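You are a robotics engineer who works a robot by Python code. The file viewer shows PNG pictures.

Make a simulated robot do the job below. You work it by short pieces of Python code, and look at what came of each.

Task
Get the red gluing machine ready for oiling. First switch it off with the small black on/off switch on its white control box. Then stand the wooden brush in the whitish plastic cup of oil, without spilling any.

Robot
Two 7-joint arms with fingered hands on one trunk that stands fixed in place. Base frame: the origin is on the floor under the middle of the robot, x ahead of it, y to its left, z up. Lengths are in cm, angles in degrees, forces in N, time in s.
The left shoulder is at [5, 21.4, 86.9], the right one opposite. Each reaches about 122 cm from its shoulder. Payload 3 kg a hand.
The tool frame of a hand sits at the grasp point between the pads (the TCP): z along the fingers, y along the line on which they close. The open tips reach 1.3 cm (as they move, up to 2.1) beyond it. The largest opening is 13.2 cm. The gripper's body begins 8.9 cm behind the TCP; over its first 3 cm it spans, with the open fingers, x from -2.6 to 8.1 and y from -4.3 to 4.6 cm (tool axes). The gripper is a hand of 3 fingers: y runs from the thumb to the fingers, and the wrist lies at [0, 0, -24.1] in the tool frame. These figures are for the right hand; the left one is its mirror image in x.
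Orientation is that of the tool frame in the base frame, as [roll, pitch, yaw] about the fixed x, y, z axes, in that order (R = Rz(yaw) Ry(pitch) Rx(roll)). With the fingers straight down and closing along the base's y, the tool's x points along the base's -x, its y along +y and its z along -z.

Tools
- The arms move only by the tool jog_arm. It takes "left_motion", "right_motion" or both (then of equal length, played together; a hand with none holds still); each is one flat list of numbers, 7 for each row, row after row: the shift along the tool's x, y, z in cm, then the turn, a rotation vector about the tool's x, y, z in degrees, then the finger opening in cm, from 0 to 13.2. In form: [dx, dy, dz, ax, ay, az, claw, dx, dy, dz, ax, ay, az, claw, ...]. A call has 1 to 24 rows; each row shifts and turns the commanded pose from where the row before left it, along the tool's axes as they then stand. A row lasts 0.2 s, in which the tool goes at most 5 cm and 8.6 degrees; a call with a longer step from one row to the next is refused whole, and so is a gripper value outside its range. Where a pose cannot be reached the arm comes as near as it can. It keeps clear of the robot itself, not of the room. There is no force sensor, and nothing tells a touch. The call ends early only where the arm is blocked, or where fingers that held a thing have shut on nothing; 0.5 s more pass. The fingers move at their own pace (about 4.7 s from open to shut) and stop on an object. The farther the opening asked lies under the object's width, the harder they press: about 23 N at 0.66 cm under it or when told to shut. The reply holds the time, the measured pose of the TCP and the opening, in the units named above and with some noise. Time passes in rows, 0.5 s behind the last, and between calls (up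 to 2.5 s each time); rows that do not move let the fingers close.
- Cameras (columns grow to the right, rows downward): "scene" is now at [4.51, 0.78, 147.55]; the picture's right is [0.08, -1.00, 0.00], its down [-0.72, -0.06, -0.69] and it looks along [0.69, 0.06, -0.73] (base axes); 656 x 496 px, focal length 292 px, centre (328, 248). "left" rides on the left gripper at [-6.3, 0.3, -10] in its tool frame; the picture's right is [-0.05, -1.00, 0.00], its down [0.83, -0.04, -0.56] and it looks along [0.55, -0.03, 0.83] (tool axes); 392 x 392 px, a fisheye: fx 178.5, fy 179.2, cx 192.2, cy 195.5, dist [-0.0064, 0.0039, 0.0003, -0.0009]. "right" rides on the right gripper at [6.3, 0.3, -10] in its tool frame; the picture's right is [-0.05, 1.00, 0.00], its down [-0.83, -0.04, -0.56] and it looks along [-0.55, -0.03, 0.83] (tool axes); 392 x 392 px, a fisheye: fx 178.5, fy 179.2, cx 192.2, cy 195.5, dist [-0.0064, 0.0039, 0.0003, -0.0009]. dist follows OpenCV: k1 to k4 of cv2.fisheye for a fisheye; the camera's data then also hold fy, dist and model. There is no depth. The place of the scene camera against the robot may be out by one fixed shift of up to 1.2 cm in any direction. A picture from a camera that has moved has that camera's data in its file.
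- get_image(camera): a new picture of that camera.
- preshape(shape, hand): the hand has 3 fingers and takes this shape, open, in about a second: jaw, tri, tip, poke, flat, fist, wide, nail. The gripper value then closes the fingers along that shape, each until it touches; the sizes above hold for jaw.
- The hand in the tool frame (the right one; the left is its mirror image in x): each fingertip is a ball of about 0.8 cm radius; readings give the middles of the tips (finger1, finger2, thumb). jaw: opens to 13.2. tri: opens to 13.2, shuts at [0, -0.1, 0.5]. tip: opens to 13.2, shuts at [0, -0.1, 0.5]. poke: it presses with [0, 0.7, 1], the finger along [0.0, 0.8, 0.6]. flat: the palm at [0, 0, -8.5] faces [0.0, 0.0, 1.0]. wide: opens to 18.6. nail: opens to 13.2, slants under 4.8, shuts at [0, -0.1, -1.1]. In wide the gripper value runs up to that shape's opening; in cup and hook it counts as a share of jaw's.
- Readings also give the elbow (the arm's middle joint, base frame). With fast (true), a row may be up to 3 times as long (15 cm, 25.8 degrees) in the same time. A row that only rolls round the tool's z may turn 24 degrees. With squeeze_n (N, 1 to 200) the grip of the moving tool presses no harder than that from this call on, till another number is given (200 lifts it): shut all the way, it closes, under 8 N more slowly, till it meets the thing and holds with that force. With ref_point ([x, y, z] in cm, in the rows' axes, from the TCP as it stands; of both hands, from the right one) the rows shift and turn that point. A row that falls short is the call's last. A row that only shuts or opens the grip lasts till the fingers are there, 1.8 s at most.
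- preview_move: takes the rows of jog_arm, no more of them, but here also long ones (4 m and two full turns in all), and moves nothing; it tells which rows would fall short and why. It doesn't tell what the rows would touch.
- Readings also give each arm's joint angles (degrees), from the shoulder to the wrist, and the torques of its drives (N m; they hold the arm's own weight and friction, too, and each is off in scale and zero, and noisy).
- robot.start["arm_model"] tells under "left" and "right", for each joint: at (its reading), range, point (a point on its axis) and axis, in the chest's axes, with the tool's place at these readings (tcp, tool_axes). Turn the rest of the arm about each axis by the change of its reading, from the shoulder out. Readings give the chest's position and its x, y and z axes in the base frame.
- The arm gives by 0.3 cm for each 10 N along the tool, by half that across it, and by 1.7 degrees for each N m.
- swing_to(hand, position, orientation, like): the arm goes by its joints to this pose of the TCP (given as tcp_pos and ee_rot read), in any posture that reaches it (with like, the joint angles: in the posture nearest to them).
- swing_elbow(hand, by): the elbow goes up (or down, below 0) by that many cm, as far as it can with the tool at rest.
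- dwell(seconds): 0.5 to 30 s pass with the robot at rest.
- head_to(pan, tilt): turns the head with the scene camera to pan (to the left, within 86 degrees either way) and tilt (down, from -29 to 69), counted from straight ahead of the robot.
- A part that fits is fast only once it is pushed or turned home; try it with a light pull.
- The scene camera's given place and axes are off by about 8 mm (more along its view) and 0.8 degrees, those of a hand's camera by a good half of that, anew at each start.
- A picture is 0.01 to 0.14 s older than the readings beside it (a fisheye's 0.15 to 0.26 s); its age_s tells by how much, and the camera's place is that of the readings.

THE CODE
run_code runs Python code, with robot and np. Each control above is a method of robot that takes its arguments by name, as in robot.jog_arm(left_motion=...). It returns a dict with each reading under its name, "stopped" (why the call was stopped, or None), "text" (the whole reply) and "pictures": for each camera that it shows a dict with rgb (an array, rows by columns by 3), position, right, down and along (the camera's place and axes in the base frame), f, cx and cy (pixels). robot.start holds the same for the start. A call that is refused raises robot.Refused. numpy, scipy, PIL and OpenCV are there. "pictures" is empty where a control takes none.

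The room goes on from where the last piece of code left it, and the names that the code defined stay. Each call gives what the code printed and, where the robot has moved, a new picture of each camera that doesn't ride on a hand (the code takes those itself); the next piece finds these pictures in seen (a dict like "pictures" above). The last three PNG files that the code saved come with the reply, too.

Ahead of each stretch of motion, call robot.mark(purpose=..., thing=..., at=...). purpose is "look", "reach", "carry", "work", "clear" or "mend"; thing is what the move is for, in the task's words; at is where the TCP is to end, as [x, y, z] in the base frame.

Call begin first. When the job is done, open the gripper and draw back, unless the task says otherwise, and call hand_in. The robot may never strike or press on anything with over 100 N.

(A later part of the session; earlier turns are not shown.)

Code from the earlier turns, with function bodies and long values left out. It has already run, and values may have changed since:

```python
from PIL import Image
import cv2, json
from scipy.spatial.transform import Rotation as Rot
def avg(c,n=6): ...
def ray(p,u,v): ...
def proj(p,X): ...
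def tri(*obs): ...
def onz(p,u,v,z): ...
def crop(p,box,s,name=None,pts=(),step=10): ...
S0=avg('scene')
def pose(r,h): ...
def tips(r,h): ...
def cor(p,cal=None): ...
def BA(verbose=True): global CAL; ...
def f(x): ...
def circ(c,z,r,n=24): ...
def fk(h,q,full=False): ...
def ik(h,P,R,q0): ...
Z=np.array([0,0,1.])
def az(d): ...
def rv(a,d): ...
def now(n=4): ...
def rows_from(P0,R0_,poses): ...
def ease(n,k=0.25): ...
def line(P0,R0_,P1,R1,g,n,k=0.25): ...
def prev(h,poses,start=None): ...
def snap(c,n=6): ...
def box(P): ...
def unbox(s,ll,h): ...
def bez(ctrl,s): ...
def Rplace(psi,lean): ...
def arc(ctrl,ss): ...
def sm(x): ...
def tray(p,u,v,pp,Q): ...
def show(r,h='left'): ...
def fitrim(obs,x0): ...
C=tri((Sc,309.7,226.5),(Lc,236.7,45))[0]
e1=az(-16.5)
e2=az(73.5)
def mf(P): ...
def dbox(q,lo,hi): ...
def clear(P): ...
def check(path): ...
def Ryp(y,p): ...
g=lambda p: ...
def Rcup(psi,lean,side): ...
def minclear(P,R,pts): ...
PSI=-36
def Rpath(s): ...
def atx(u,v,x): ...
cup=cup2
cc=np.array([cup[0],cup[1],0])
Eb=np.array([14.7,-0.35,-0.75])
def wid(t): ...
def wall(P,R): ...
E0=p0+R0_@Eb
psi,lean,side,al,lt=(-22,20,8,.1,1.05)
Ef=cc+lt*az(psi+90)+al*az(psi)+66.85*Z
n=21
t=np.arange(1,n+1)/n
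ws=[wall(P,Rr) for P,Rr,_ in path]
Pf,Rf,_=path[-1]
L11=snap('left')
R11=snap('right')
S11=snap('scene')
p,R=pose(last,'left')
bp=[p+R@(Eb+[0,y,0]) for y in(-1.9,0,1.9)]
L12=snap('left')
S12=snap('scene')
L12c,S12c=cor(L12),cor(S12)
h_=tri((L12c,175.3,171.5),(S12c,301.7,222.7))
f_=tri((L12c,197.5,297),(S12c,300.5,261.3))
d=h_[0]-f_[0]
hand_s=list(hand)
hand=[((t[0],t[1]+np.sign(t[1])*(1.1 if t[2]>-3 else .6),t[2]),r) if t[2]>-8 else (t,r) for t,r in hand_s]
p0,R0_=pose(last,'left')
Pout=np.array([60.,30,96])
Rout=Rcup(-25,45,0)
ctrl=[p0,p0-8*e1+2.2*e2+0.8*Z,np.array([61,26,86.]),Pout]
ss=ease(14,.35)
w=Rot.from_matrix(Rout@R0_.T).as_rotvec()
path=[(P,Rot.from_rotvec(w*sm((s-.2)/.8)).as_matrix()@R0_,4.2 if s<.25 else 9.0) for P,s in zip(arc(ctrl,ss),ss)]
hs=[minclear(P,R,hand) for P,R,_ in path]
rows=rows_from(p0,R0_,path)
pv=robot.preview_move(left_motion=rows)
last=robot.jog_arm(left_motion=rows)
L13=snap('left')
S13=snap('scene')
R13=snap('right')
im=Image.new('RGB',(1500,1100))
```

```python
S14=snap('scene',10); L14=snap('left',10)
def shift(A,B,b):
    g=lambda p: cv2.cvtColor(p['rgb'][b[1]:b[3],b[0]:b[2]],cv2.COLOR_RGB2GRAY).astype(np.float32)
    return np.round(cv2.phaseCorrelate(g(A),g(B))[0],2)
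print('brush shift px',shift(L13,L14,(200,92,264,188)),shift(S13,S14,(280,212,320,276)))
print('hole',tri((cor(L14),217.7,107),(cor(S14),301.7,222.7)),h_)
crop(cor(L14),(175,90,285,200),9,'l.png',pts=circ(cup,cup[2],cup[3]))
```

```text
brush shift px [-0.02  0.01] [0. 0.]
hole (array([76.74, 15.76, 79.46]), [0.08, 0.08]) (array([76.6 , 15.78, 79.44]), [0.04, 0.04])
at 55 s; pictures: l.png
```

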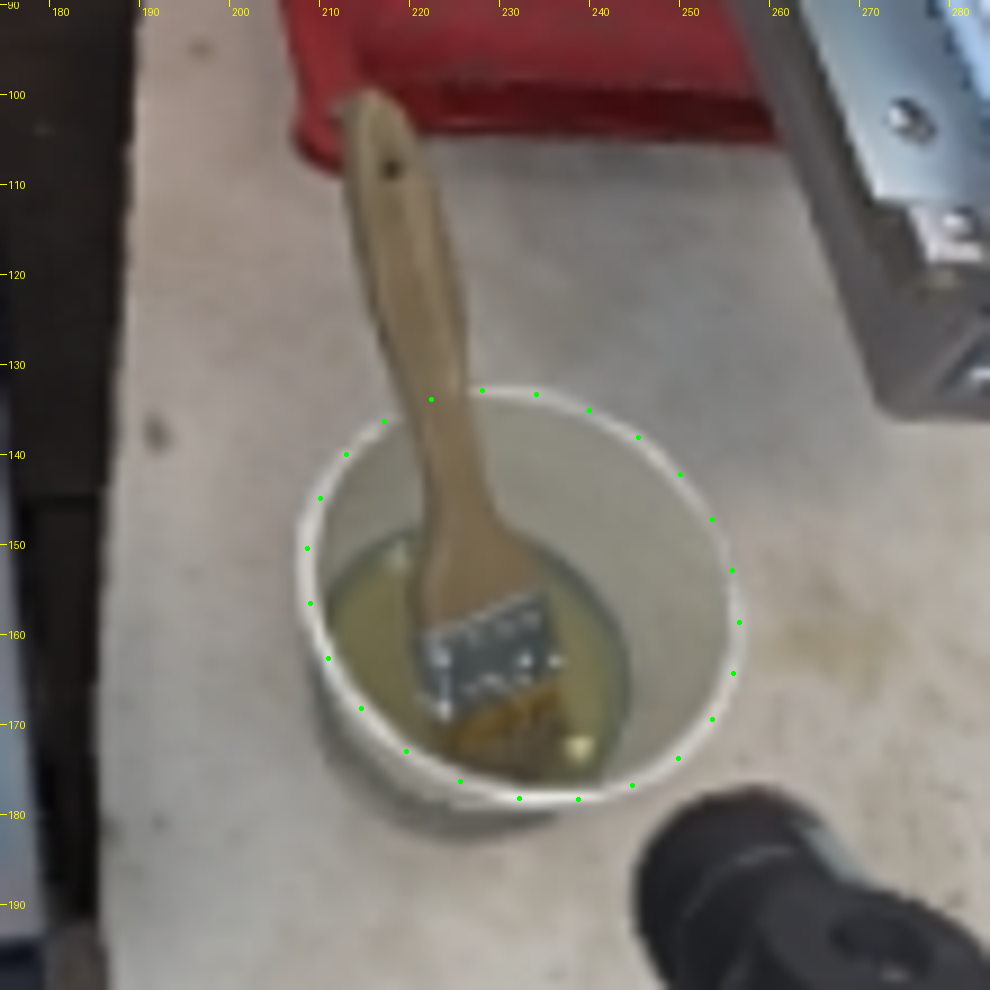

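Request:
hand_in()

```text
Handed in.
```

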